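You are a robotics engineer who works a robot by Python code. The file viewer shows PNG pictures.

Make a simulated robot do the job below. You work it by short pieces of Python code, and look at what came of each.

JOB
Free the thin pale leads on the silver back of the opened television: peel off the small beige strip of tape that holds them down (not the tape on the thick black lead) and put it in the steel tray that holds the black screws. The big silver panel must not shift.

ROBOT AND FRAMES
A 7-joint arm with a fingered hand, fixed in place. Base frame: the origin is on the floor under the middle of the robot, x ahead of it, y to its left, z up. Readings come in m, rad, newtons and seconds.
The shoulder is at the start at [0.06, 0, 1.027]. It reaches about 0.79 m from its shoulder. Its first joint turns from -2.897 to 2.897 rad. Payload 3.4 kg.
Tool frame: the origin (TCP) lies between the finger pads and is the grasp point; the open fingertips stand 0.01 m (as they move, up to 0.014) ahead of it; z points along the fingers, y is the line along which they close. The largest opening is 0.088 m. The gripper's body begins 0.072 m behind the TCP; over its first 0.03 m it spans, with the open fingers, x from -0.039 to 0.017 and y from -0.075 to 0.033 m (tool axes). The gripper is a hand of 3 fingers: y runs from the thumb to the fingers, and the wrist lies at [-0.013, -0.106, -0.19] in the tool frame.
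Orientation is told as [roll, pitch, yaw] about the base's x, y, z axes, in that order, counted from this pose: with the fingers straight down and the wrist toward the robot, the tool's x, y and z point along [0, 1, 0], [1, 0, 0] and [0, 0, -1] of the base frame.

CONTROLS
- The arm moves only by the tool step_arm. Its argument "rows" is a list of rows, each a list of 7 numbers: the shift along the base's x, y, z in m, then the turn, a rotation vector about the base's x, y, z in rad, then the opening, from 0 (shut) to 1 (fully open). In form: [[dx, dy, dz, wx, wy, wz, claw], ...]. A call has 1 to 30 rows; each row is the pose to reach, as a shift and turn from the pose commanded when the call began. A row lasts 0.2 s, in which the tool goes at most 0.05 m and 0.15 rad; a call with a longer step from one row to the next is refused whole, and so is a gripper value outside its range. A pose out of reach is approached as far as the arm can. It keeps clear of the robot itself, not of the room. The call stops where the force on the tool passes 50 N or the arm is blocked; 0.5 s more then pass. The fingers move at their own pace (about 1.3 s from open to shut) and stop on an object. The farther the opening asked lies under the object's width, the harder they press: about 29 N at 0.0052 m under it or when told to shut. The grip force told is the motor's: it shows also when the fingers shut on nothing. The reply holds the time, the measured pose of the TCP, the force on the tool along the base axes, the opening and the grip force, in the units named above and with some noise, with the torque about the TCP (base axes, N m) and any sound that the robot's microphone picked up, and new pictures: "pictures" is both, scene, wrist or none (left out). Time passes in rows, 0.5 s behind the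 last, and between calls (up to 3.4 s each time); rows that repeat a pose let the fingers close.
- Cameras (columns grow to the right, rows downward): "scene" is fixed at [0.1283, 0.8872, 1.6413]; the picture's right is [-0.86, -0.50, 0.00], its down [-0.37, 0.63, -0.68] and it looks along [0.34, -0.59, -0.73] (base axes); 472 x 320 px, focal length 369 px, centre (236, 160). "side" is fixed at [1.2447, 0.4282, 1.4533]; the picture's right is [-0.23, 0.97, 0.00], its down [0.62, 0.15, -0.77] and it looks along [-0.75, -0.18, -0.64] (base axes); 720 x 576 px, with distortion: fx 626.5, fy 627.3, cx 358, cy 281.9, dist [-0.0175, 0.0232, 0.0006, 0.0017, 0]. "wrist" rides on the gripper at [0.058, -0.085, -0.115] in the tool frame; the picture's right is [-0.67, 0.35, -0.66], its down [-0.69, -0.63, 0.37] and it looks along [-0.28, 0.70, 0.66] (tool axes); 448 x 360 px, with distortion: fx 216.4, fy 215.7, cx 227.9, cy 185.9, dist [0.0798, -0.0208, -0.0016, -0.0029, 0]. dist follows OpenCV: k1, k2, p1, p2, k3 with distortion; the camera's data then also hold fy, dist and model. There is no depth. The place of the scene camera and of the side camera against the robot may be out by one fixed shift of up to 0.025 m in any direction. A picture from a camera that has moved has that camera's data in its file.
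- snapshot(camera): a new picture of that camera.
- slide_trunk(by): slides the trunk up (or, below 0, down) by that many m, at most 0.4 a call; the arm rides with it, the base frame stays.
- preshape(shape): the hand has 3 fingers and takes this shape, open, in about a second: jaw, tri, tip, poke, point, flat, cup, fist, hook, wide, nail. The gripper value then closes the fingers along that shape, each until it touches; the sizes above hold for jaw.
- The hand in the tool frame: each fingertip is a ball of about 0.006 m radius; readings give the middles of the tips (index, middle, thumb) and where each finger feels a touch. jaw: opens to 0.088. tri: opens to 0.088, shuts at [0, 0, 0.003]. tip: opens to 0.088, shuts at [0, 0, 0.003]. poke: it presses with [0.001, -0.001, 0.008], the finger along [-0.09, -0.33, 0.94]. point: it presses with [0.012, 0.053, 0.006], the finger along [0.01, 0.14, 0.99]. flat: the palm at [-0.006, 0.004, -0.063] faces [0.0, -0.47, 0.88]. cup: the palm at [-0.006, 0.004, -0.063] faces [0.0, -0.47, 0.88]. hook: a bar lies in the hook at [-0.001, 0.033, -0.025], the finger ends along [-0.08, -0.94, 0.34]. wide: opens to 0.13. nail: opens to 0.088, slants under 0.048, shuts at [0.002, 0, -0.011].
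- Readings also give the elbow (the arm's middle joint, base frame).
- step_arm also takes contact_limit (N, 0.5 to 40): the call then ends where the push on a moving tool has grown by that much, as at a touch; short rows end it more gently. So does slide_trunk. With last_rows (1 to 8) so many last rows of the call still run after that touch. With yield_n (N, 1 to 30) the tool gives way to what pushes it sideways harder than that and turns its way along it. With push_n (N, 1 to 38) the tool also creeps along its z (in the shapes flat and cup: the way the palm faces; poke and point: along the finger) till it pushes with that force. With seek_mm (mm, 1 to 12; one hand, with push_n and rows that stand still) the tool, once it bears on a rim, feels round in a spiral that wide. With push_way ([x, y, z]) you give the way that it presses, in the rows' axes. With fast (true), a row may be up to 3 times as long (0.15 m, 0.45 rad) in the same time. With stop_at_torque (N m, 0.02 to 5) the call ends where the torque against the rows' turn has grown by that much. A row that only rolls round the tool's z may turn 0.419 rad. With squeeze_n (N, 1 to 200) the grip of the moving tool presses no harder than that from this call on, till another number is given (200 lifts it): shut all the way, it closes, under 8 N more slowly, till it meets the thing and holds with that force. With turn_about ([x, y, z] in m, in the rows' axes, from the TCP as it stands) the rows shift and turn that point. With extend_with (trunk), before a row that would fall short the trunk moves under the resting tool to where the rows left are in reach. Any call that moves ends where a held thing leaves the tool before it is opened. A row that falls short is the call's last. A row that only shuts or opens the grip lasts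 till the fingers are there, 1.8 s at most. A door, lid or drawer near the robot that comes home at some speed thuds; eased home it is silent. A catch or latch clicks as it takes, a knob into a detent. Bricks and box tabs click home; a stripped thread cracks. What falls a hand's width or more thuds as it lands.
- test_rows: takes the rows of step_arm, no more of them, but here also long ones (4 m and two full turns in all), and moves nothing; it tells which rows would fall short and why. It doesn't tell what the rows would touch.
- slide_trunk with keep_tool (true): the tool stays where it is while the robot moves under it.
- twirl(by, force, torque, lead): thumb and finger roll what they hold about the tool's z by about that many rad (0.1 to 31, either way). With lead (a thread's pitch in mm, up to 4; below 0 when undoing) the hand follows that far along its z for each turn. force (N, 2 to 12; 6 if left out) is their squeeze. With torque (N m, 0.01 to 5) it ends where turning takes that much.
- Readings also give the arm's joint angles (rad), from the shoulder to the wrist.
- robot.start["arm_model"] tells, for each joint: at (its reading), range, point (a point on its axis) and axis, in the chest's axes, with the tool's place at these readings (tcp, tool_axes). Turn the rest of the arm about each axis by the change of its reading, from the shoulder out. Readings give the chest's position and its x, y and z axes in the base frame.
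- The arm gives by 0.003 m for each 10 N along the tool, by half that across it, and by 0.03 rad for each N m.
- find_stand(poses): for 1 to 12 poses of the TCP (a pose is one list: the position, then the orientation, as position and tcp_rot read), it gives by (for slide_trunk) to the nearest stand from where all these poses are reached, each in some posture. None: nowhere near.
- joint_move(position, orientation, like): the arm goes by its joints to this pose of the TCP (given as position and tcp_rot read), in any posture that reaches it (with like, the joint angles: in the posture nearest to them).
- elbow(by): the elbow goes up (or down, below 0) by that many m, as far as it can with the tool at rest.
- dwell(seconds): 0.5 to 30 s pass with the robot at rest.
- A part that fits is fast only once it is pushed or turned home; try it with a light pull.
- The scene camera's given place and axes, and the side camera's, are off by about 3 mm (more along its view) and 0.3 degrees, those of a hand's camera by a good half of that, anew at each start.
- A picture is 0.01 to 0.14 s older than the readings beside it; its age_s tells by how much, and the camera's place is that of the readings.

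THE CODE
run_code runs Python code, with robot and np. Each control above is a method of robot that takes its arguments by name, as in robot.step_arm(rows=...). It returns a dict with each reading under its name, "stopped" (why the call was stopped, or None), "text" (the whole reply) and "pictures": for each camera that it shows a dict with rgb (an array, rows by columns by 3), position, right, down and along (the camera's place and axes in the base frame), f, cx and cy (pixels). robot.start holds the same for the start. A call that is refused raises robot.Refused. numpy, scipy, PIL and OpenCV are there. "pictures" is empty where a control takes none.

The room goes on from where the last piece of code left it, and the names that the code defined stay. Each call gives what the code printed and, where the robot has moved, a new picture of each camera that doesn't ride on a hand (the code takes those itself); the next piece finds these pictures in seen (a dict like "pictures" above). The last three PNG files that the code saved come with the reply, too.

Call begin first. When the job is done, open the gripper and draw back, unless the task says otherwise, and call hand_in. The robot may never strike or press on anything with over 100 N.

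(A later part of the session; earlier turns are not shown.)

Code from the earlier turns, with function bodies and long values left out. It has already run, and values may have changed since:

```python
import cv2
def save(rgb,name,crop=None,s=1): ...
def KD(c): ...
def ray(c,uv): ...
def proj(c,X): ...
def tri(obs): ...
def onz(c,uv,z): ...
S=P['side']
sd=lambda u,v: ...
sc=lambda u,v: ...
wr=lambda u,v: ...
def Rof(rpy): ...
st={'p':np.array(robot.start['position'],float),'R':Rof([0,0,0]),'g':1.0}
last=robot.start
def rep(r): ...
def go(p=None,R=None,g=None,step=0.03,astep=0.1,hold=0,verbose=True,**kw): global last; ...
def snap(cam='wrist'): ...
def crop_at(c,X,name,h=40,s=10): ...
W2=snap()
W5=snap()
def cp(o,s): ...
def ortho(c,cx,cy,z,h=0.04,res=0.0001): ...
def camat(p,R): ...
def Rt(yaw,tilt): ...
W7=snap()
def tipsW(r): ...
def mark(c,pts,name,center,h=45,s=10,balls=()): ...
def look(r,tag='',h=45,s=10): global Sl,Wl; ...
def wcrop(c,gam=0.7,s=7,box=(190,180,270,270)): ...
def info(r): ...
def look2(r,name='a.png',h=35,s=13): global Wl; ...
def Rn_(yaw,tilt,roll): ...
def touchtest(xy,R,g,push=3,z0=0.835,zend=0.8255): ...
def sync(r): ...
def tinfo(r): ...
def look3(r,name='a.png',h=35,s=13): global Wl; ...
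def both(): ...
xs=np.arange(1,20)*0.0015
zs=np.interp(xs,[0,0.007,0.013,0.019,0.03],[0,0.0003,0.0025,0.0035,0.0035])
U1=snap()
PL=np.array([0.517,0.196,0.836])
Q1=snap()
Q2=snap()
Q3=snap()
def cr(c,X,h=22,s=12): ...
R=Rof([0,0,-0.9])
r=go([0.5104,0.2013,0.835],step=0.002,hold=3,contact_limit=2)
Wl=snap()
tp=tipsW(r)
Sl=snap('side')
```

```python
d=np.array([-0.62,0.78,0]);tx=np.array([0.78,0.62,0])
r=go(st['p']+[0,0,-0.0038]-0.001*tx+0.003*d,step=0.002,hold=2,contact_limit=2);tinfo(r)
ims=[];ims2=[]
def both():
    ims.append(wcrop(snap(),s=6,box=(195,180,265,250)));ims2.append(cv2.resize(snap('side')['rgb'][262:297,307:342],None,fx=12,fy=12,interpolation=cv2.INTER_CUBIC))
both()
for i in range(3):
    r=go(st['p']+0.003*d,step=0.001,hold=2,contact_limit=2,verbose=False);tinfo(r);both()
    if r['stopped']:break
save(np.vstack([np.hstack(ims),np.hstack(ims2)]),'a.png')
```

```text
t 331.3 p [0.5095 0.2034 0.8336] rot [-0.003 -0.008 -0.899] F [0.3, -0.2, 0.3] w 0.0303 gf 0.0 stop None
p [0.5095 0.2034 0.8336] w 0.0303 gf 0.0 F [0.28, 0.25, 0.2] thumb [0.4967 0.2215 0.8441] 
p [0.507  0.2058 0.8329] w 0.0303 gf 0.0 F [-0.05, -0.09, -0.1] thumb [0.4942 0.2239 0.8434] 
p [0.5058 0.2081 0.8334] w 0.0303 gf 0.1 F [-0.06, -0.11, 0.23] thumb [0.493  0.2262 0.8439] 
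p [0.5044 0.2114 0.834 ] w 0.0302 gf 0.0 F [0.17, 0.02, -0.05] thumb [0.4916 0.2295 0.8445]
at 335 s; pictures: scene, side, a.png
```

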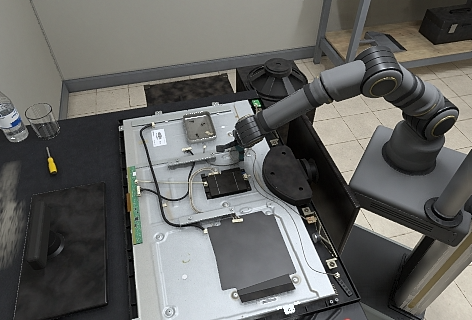

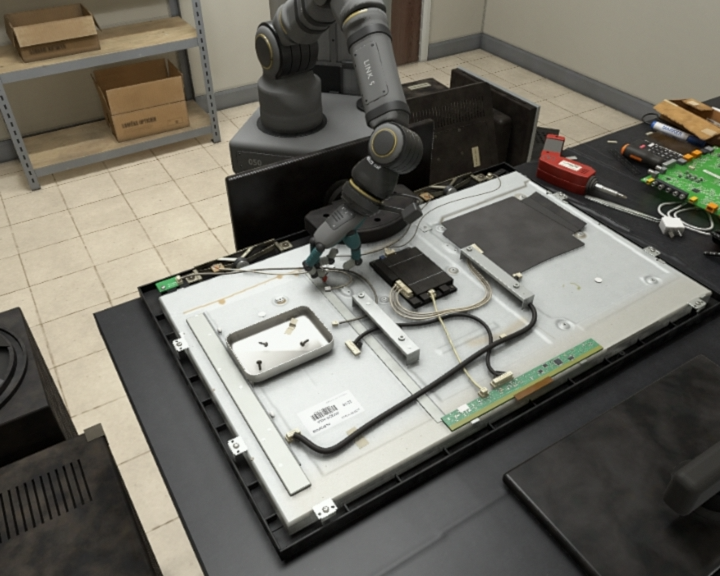

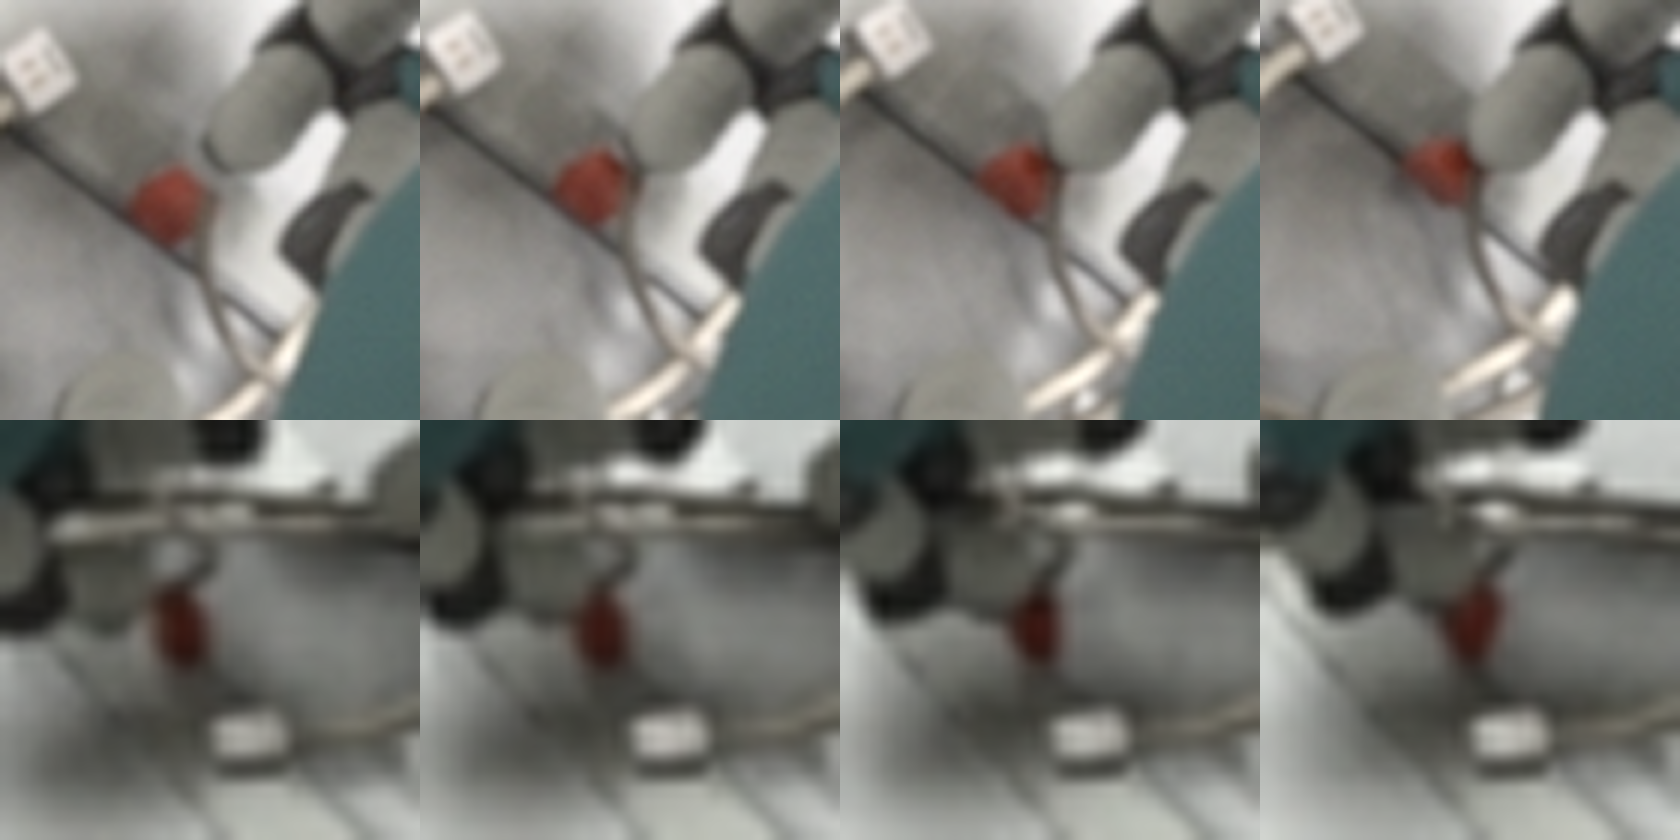

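```python
ims=[];ims2=[]
for dz in (-0.0007,-0.0012,-0.0012):
    r=go(st['p']+0.0025*d+[0,0,dz],step=0.001,hold=2,contact_limit=1.8,verbose=False);tinfo(r);both()
    if r['stopped']:break
save(np.vstack([np.hstack(ims),np.hstack(ims2)]),'a.png')
```

```text
p [0.5022 0.2135 0.8343] w 0.0302 gf 0.1 F [0.61, 0.0, -0.16] thumb [0.4894 0.2316 0.8448] 
p [0.5021 0.216  0.8326] w 0.0302 gf 0.1 F [-0.08, -0.27, 0.51] thumb [0.4893 0.2341 0.8431] 
p [0.4995 0.2171 0.8308] w 0.0302 gf 0.2 F [-0.38, -0.04, -0.37] thumb [0.4867 0.2352 0.8413]
at 339 s; pictures: scene, side, a.png
```

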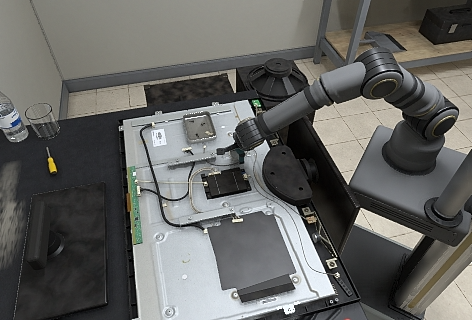

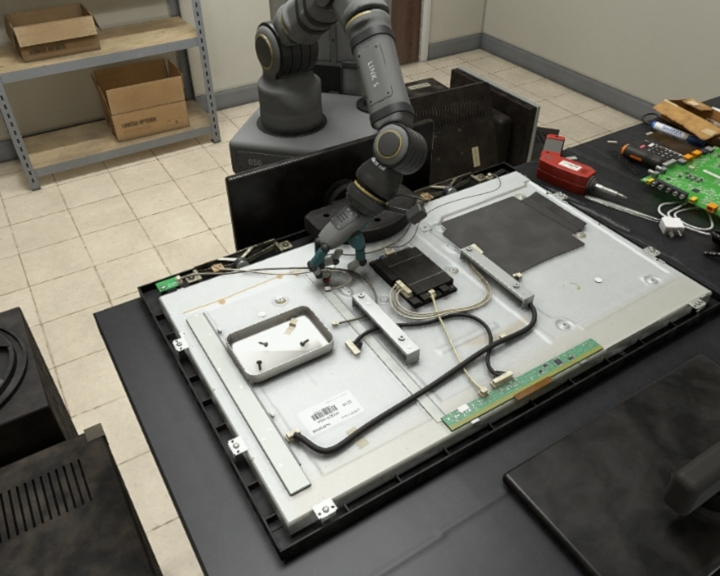

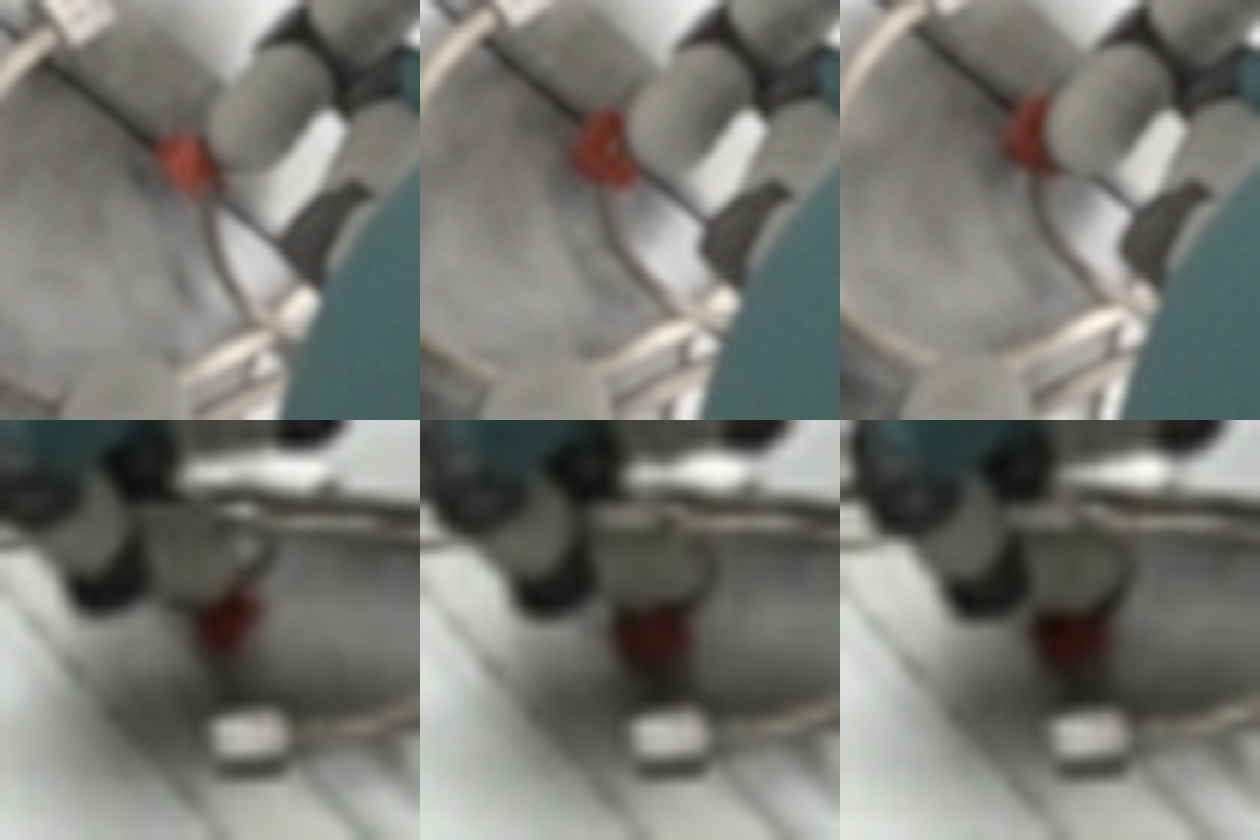

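```python
r=go(st['p']+[0,0,0.02],step=0.004,verbose=False)
r=go([0.52,0.175,0.875],hold=4)
Q2=snap()
r=go([0.50,0.17,0.89],Rof([0,0,0]),hold=4)
Q1=snap()
save(np.hstack([ortho(W2,0.505,0.205,0.833,0.04,0.00014),ortho(Q1,0.505,0.205,0.833,0.04,0.00014),ortho(Q2,0.505,0.205,0.833,0.04,0.00014)]),'a.png')
r=go([0.50,0.12,0.99],hold=3)
Sl=snap('side')
save(np.hstack([cv2.resize(c['rgb'][245:305,300:370],None,fx=11,fy=11,interpolation=cv2.INTER_CUBIC) for c in(S,Sl)]),'b.png')
```

```text
t 341.5 p [0.521  0.1747 0.8778] rot [-0.003 -0.008 -0.899] F [-0.4, 0.1, 0.4] w 0.0302 gf 0.0 stop None
t 344.1 p [0.5015 0.1719 0.8926] rot [-0.007 -0.007  0.003] F [0.5, 0.5, 0.1] w 0.0302 gf 0.0 stop None
t 345.6 p [0.5003 0.1212 0.9921] rot [-0.007 -0.007  0.003] F [-0.5, -0.7, -0.5] w 0.0302 gf 0.0 stop None
at 346 s; pictures: scene, side, a.png, b.png
```

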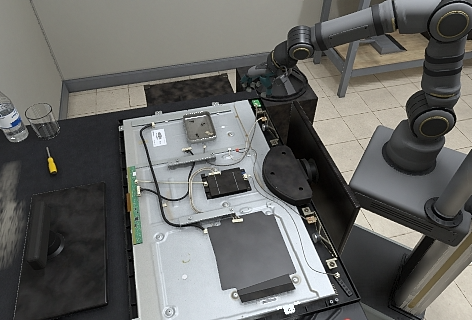

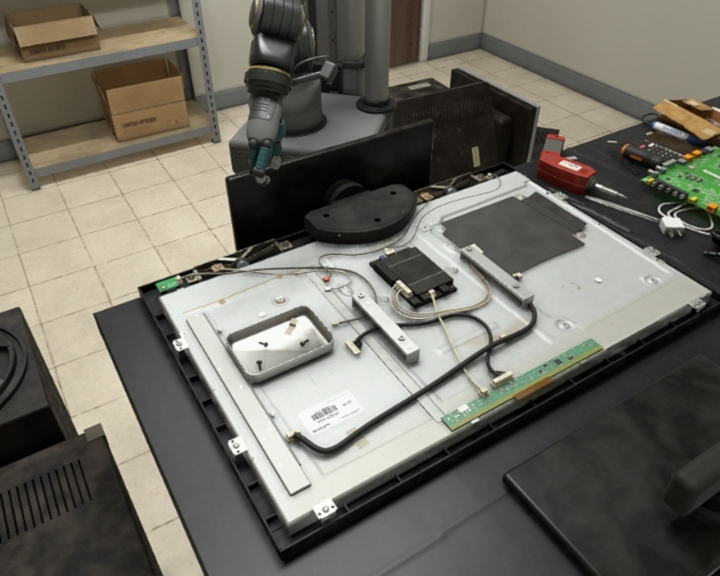

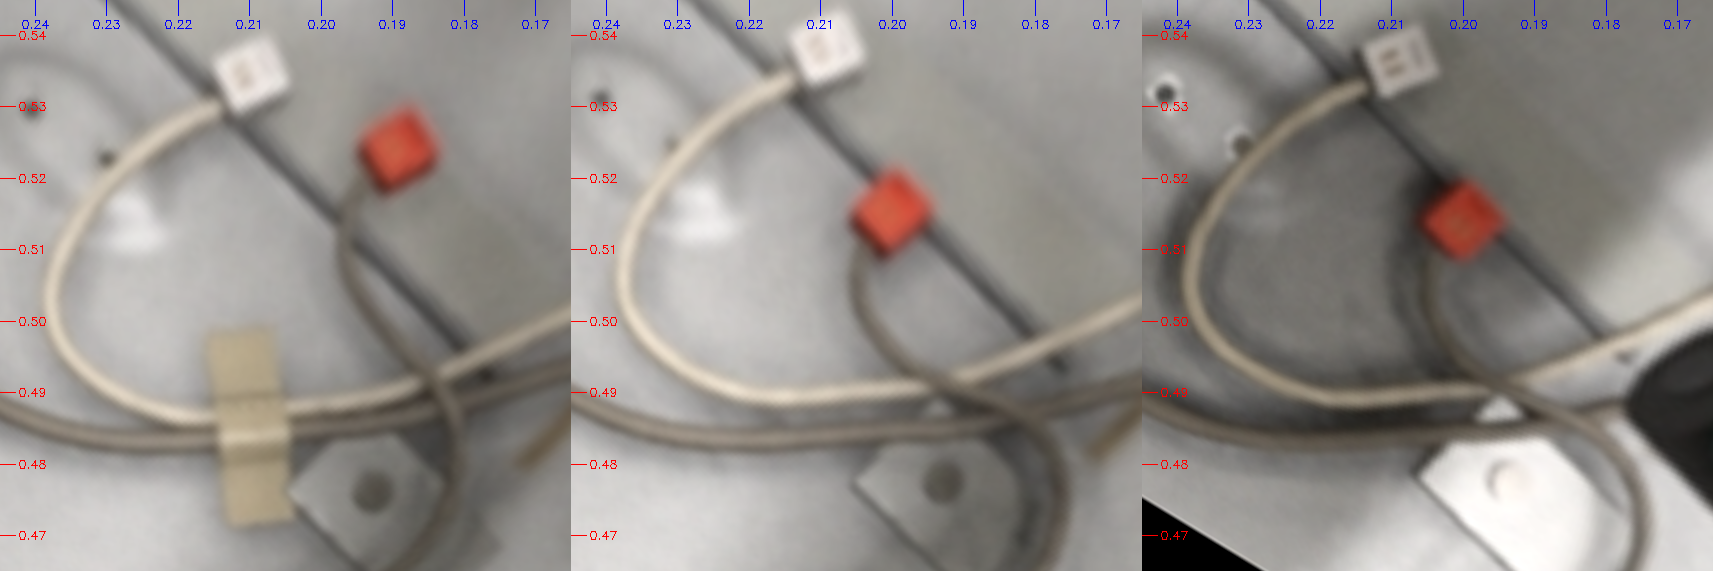

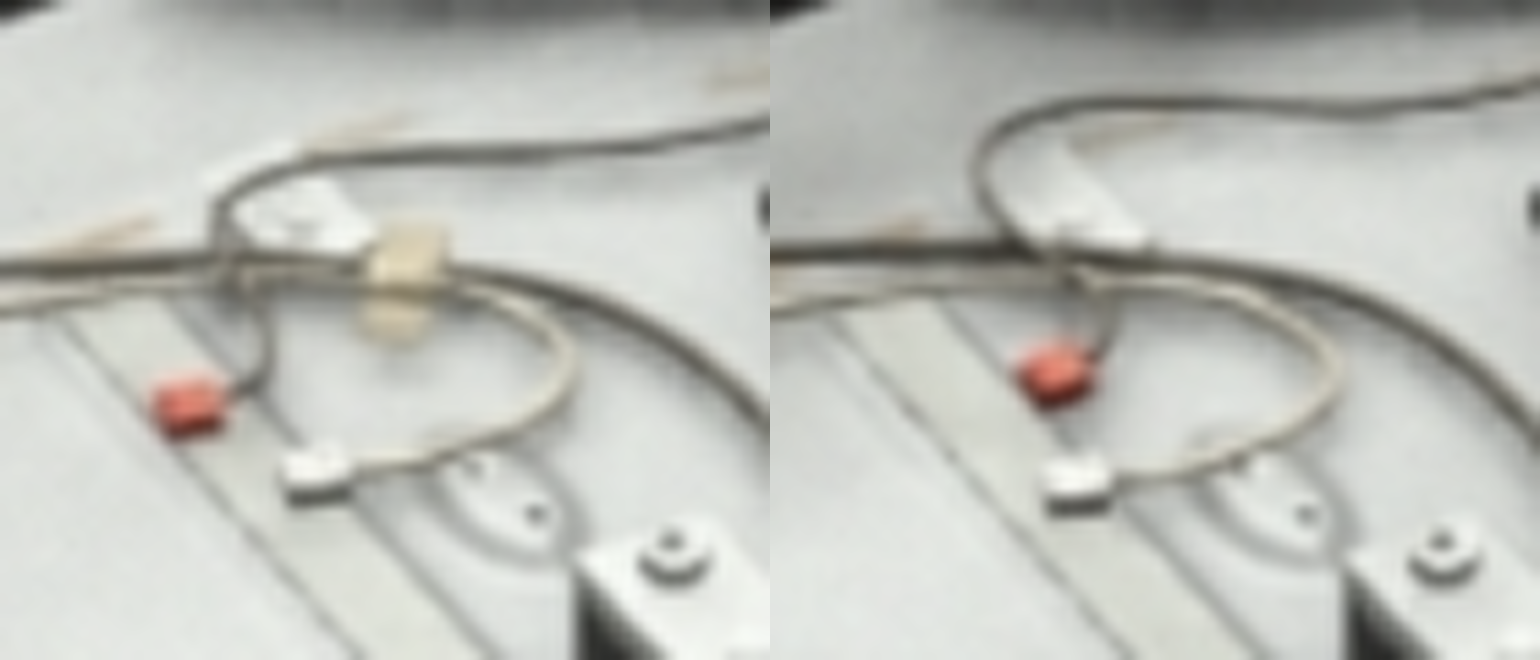

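```python
r=go([0.46,0.06,1.05])
r=go([0.4024,-0.0216,1.05],g=1.0,hold=3)
r=robot.preshape(shape='jaw')
r=robot.dwell(seconds=2);info(r)
Se=snap('side');Ce=snap('scene')
def sh(a,b,box):
    A=cv2.cvtColor(a,cv2.COLOR_RGB2GRAY).astype(np.float32)[box[1]:box[3],box[0]:box[2]];B=cv2.cvtColor(b,cv2.COLOR_RGB2GRAY).astype(np.float32)[box[1]:box[3],box[0]:box[2]]
    M=np.eye(2,3,dtype=np.float32);cc,M=cv2.findTransformECC(A,B,M,cv2.MOTION_TRANSLATION,(3,100,1e-6),None,3);return M[:,2].round(2),round(cc,3)
for k,b in {'label+black tape':(295,395,375,455),'corner':(270,480,345,555),'pcb':(440,350,600,430),'far corner':(640,250,715,320),'tray':(222,345,335,390),'stand':(305,180,420,245),'shelf(ref)':(20,20,140,140)}.items(): print(k,sh(S['rgb'],Se['rgb'],b))
save(Se['rgb'],'a.png',(150,220,450,470),4)
d_=np.abs(cv2.GaussianBlur(Se['rgb'],(3,3),0).astype(int)-cv2.GaussianBlur(S['rgb'],(3,3),0)).max(2)
save(np.clip(d_*4,0,255).astype(np.uint8),'b.png',None,1.5)
```

```text
t 347.0 p [0.4625 0.0606 1.0534] rot [-0.005 -0.008  0.   ] F [0.7, -0.1, -0.2] w 0.0302 gf 0.0 stop None
t 348.4 p [ 0.4018 -0.0213  1.0539] rot [-0.006 -0.007  0.002] F [-0.1, -0.1, -0.5] w 0.0833 gf 0.0 stop None
[0.402, -0.0211, 1.0539] w 0.0858 gf 0.1 [0.005, 0.0487, 0.0021] [0.0003, -0.0499, 0.001] touch None F [0.09, 0.07, 0.0] None
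label+black tape (array([-0.01,  0.02], dtype=float32), 1.0)
corner (array([-0.  ,  0.07], dtype=float32), 1.0)
pcb (array([0.04, 0.02], dtype=float32), 1.0)
far corner (array([-0.03, -0.01], dtype=float32), 1.0)
tray (array([0.02, 0.05], dtype=float32), 0.999)
stand (array([-0.21,  0.05], dtype=float32), 0.993)
shelf(ref) (array([-0.01,  0.  ], dtype=float32), 1.0)
at 351 s; pictures: scene, side, a.png, b.png
```

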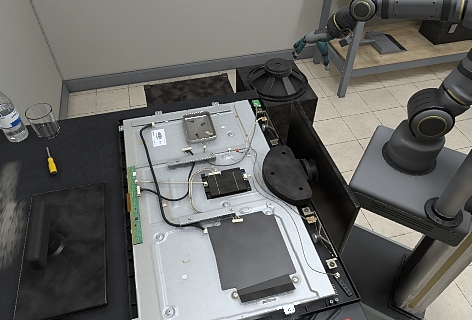

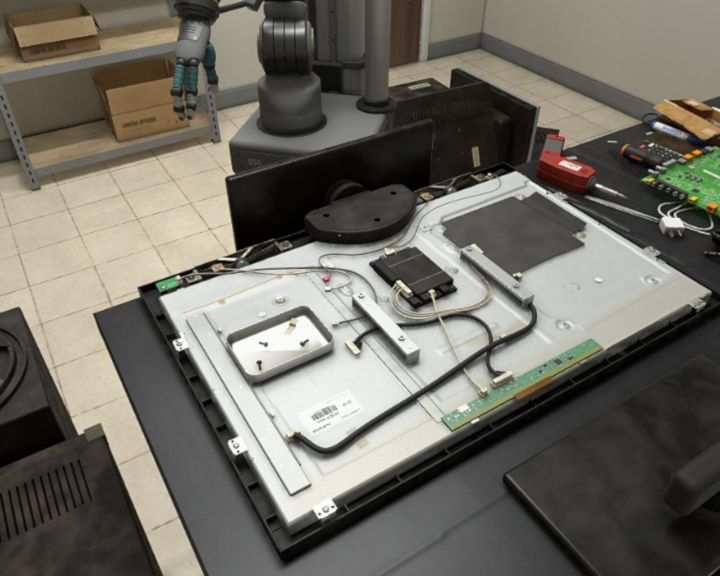

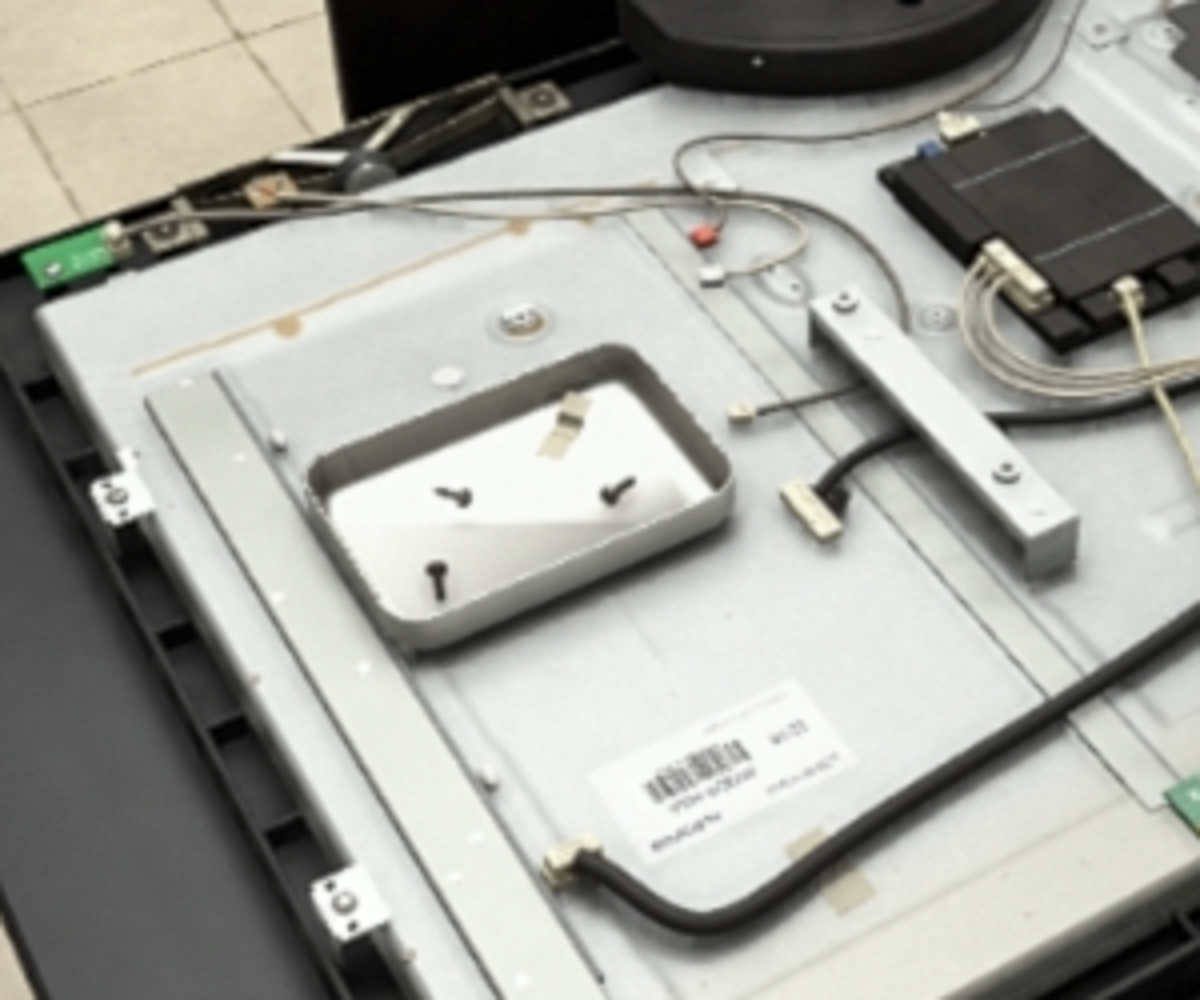

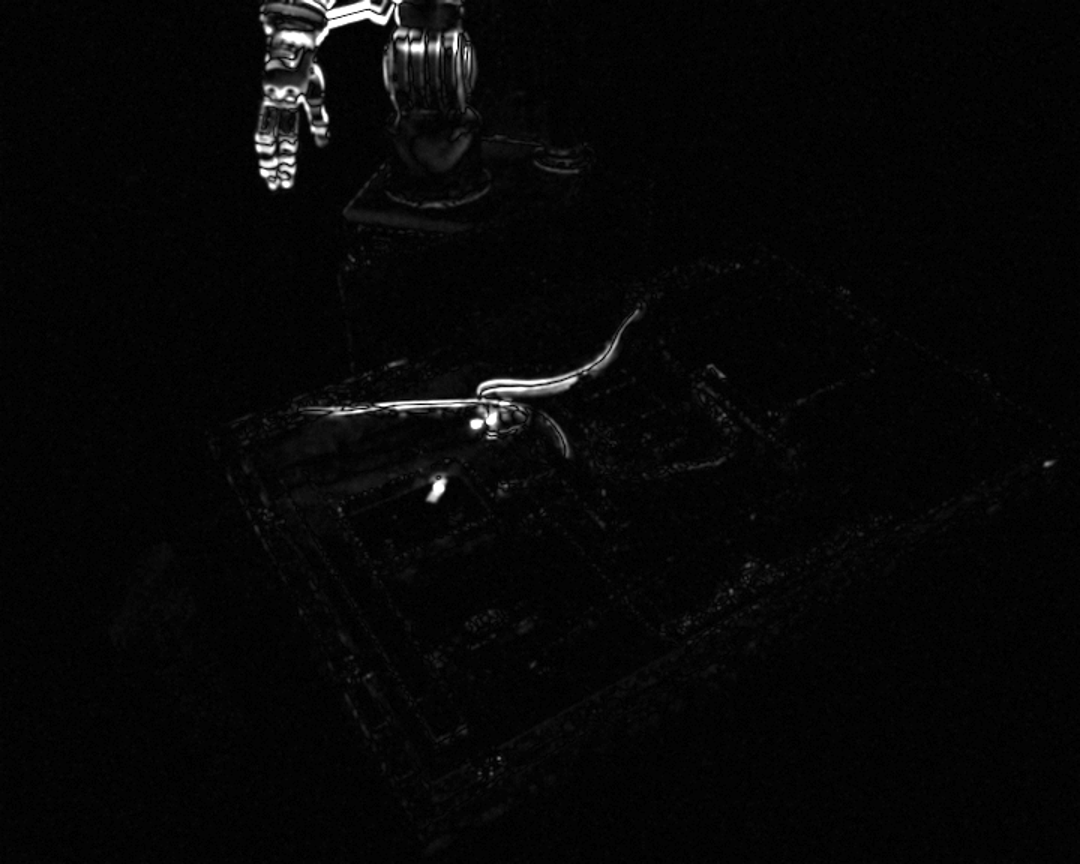

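Request:
hand_in()

```text
Handed in.
```

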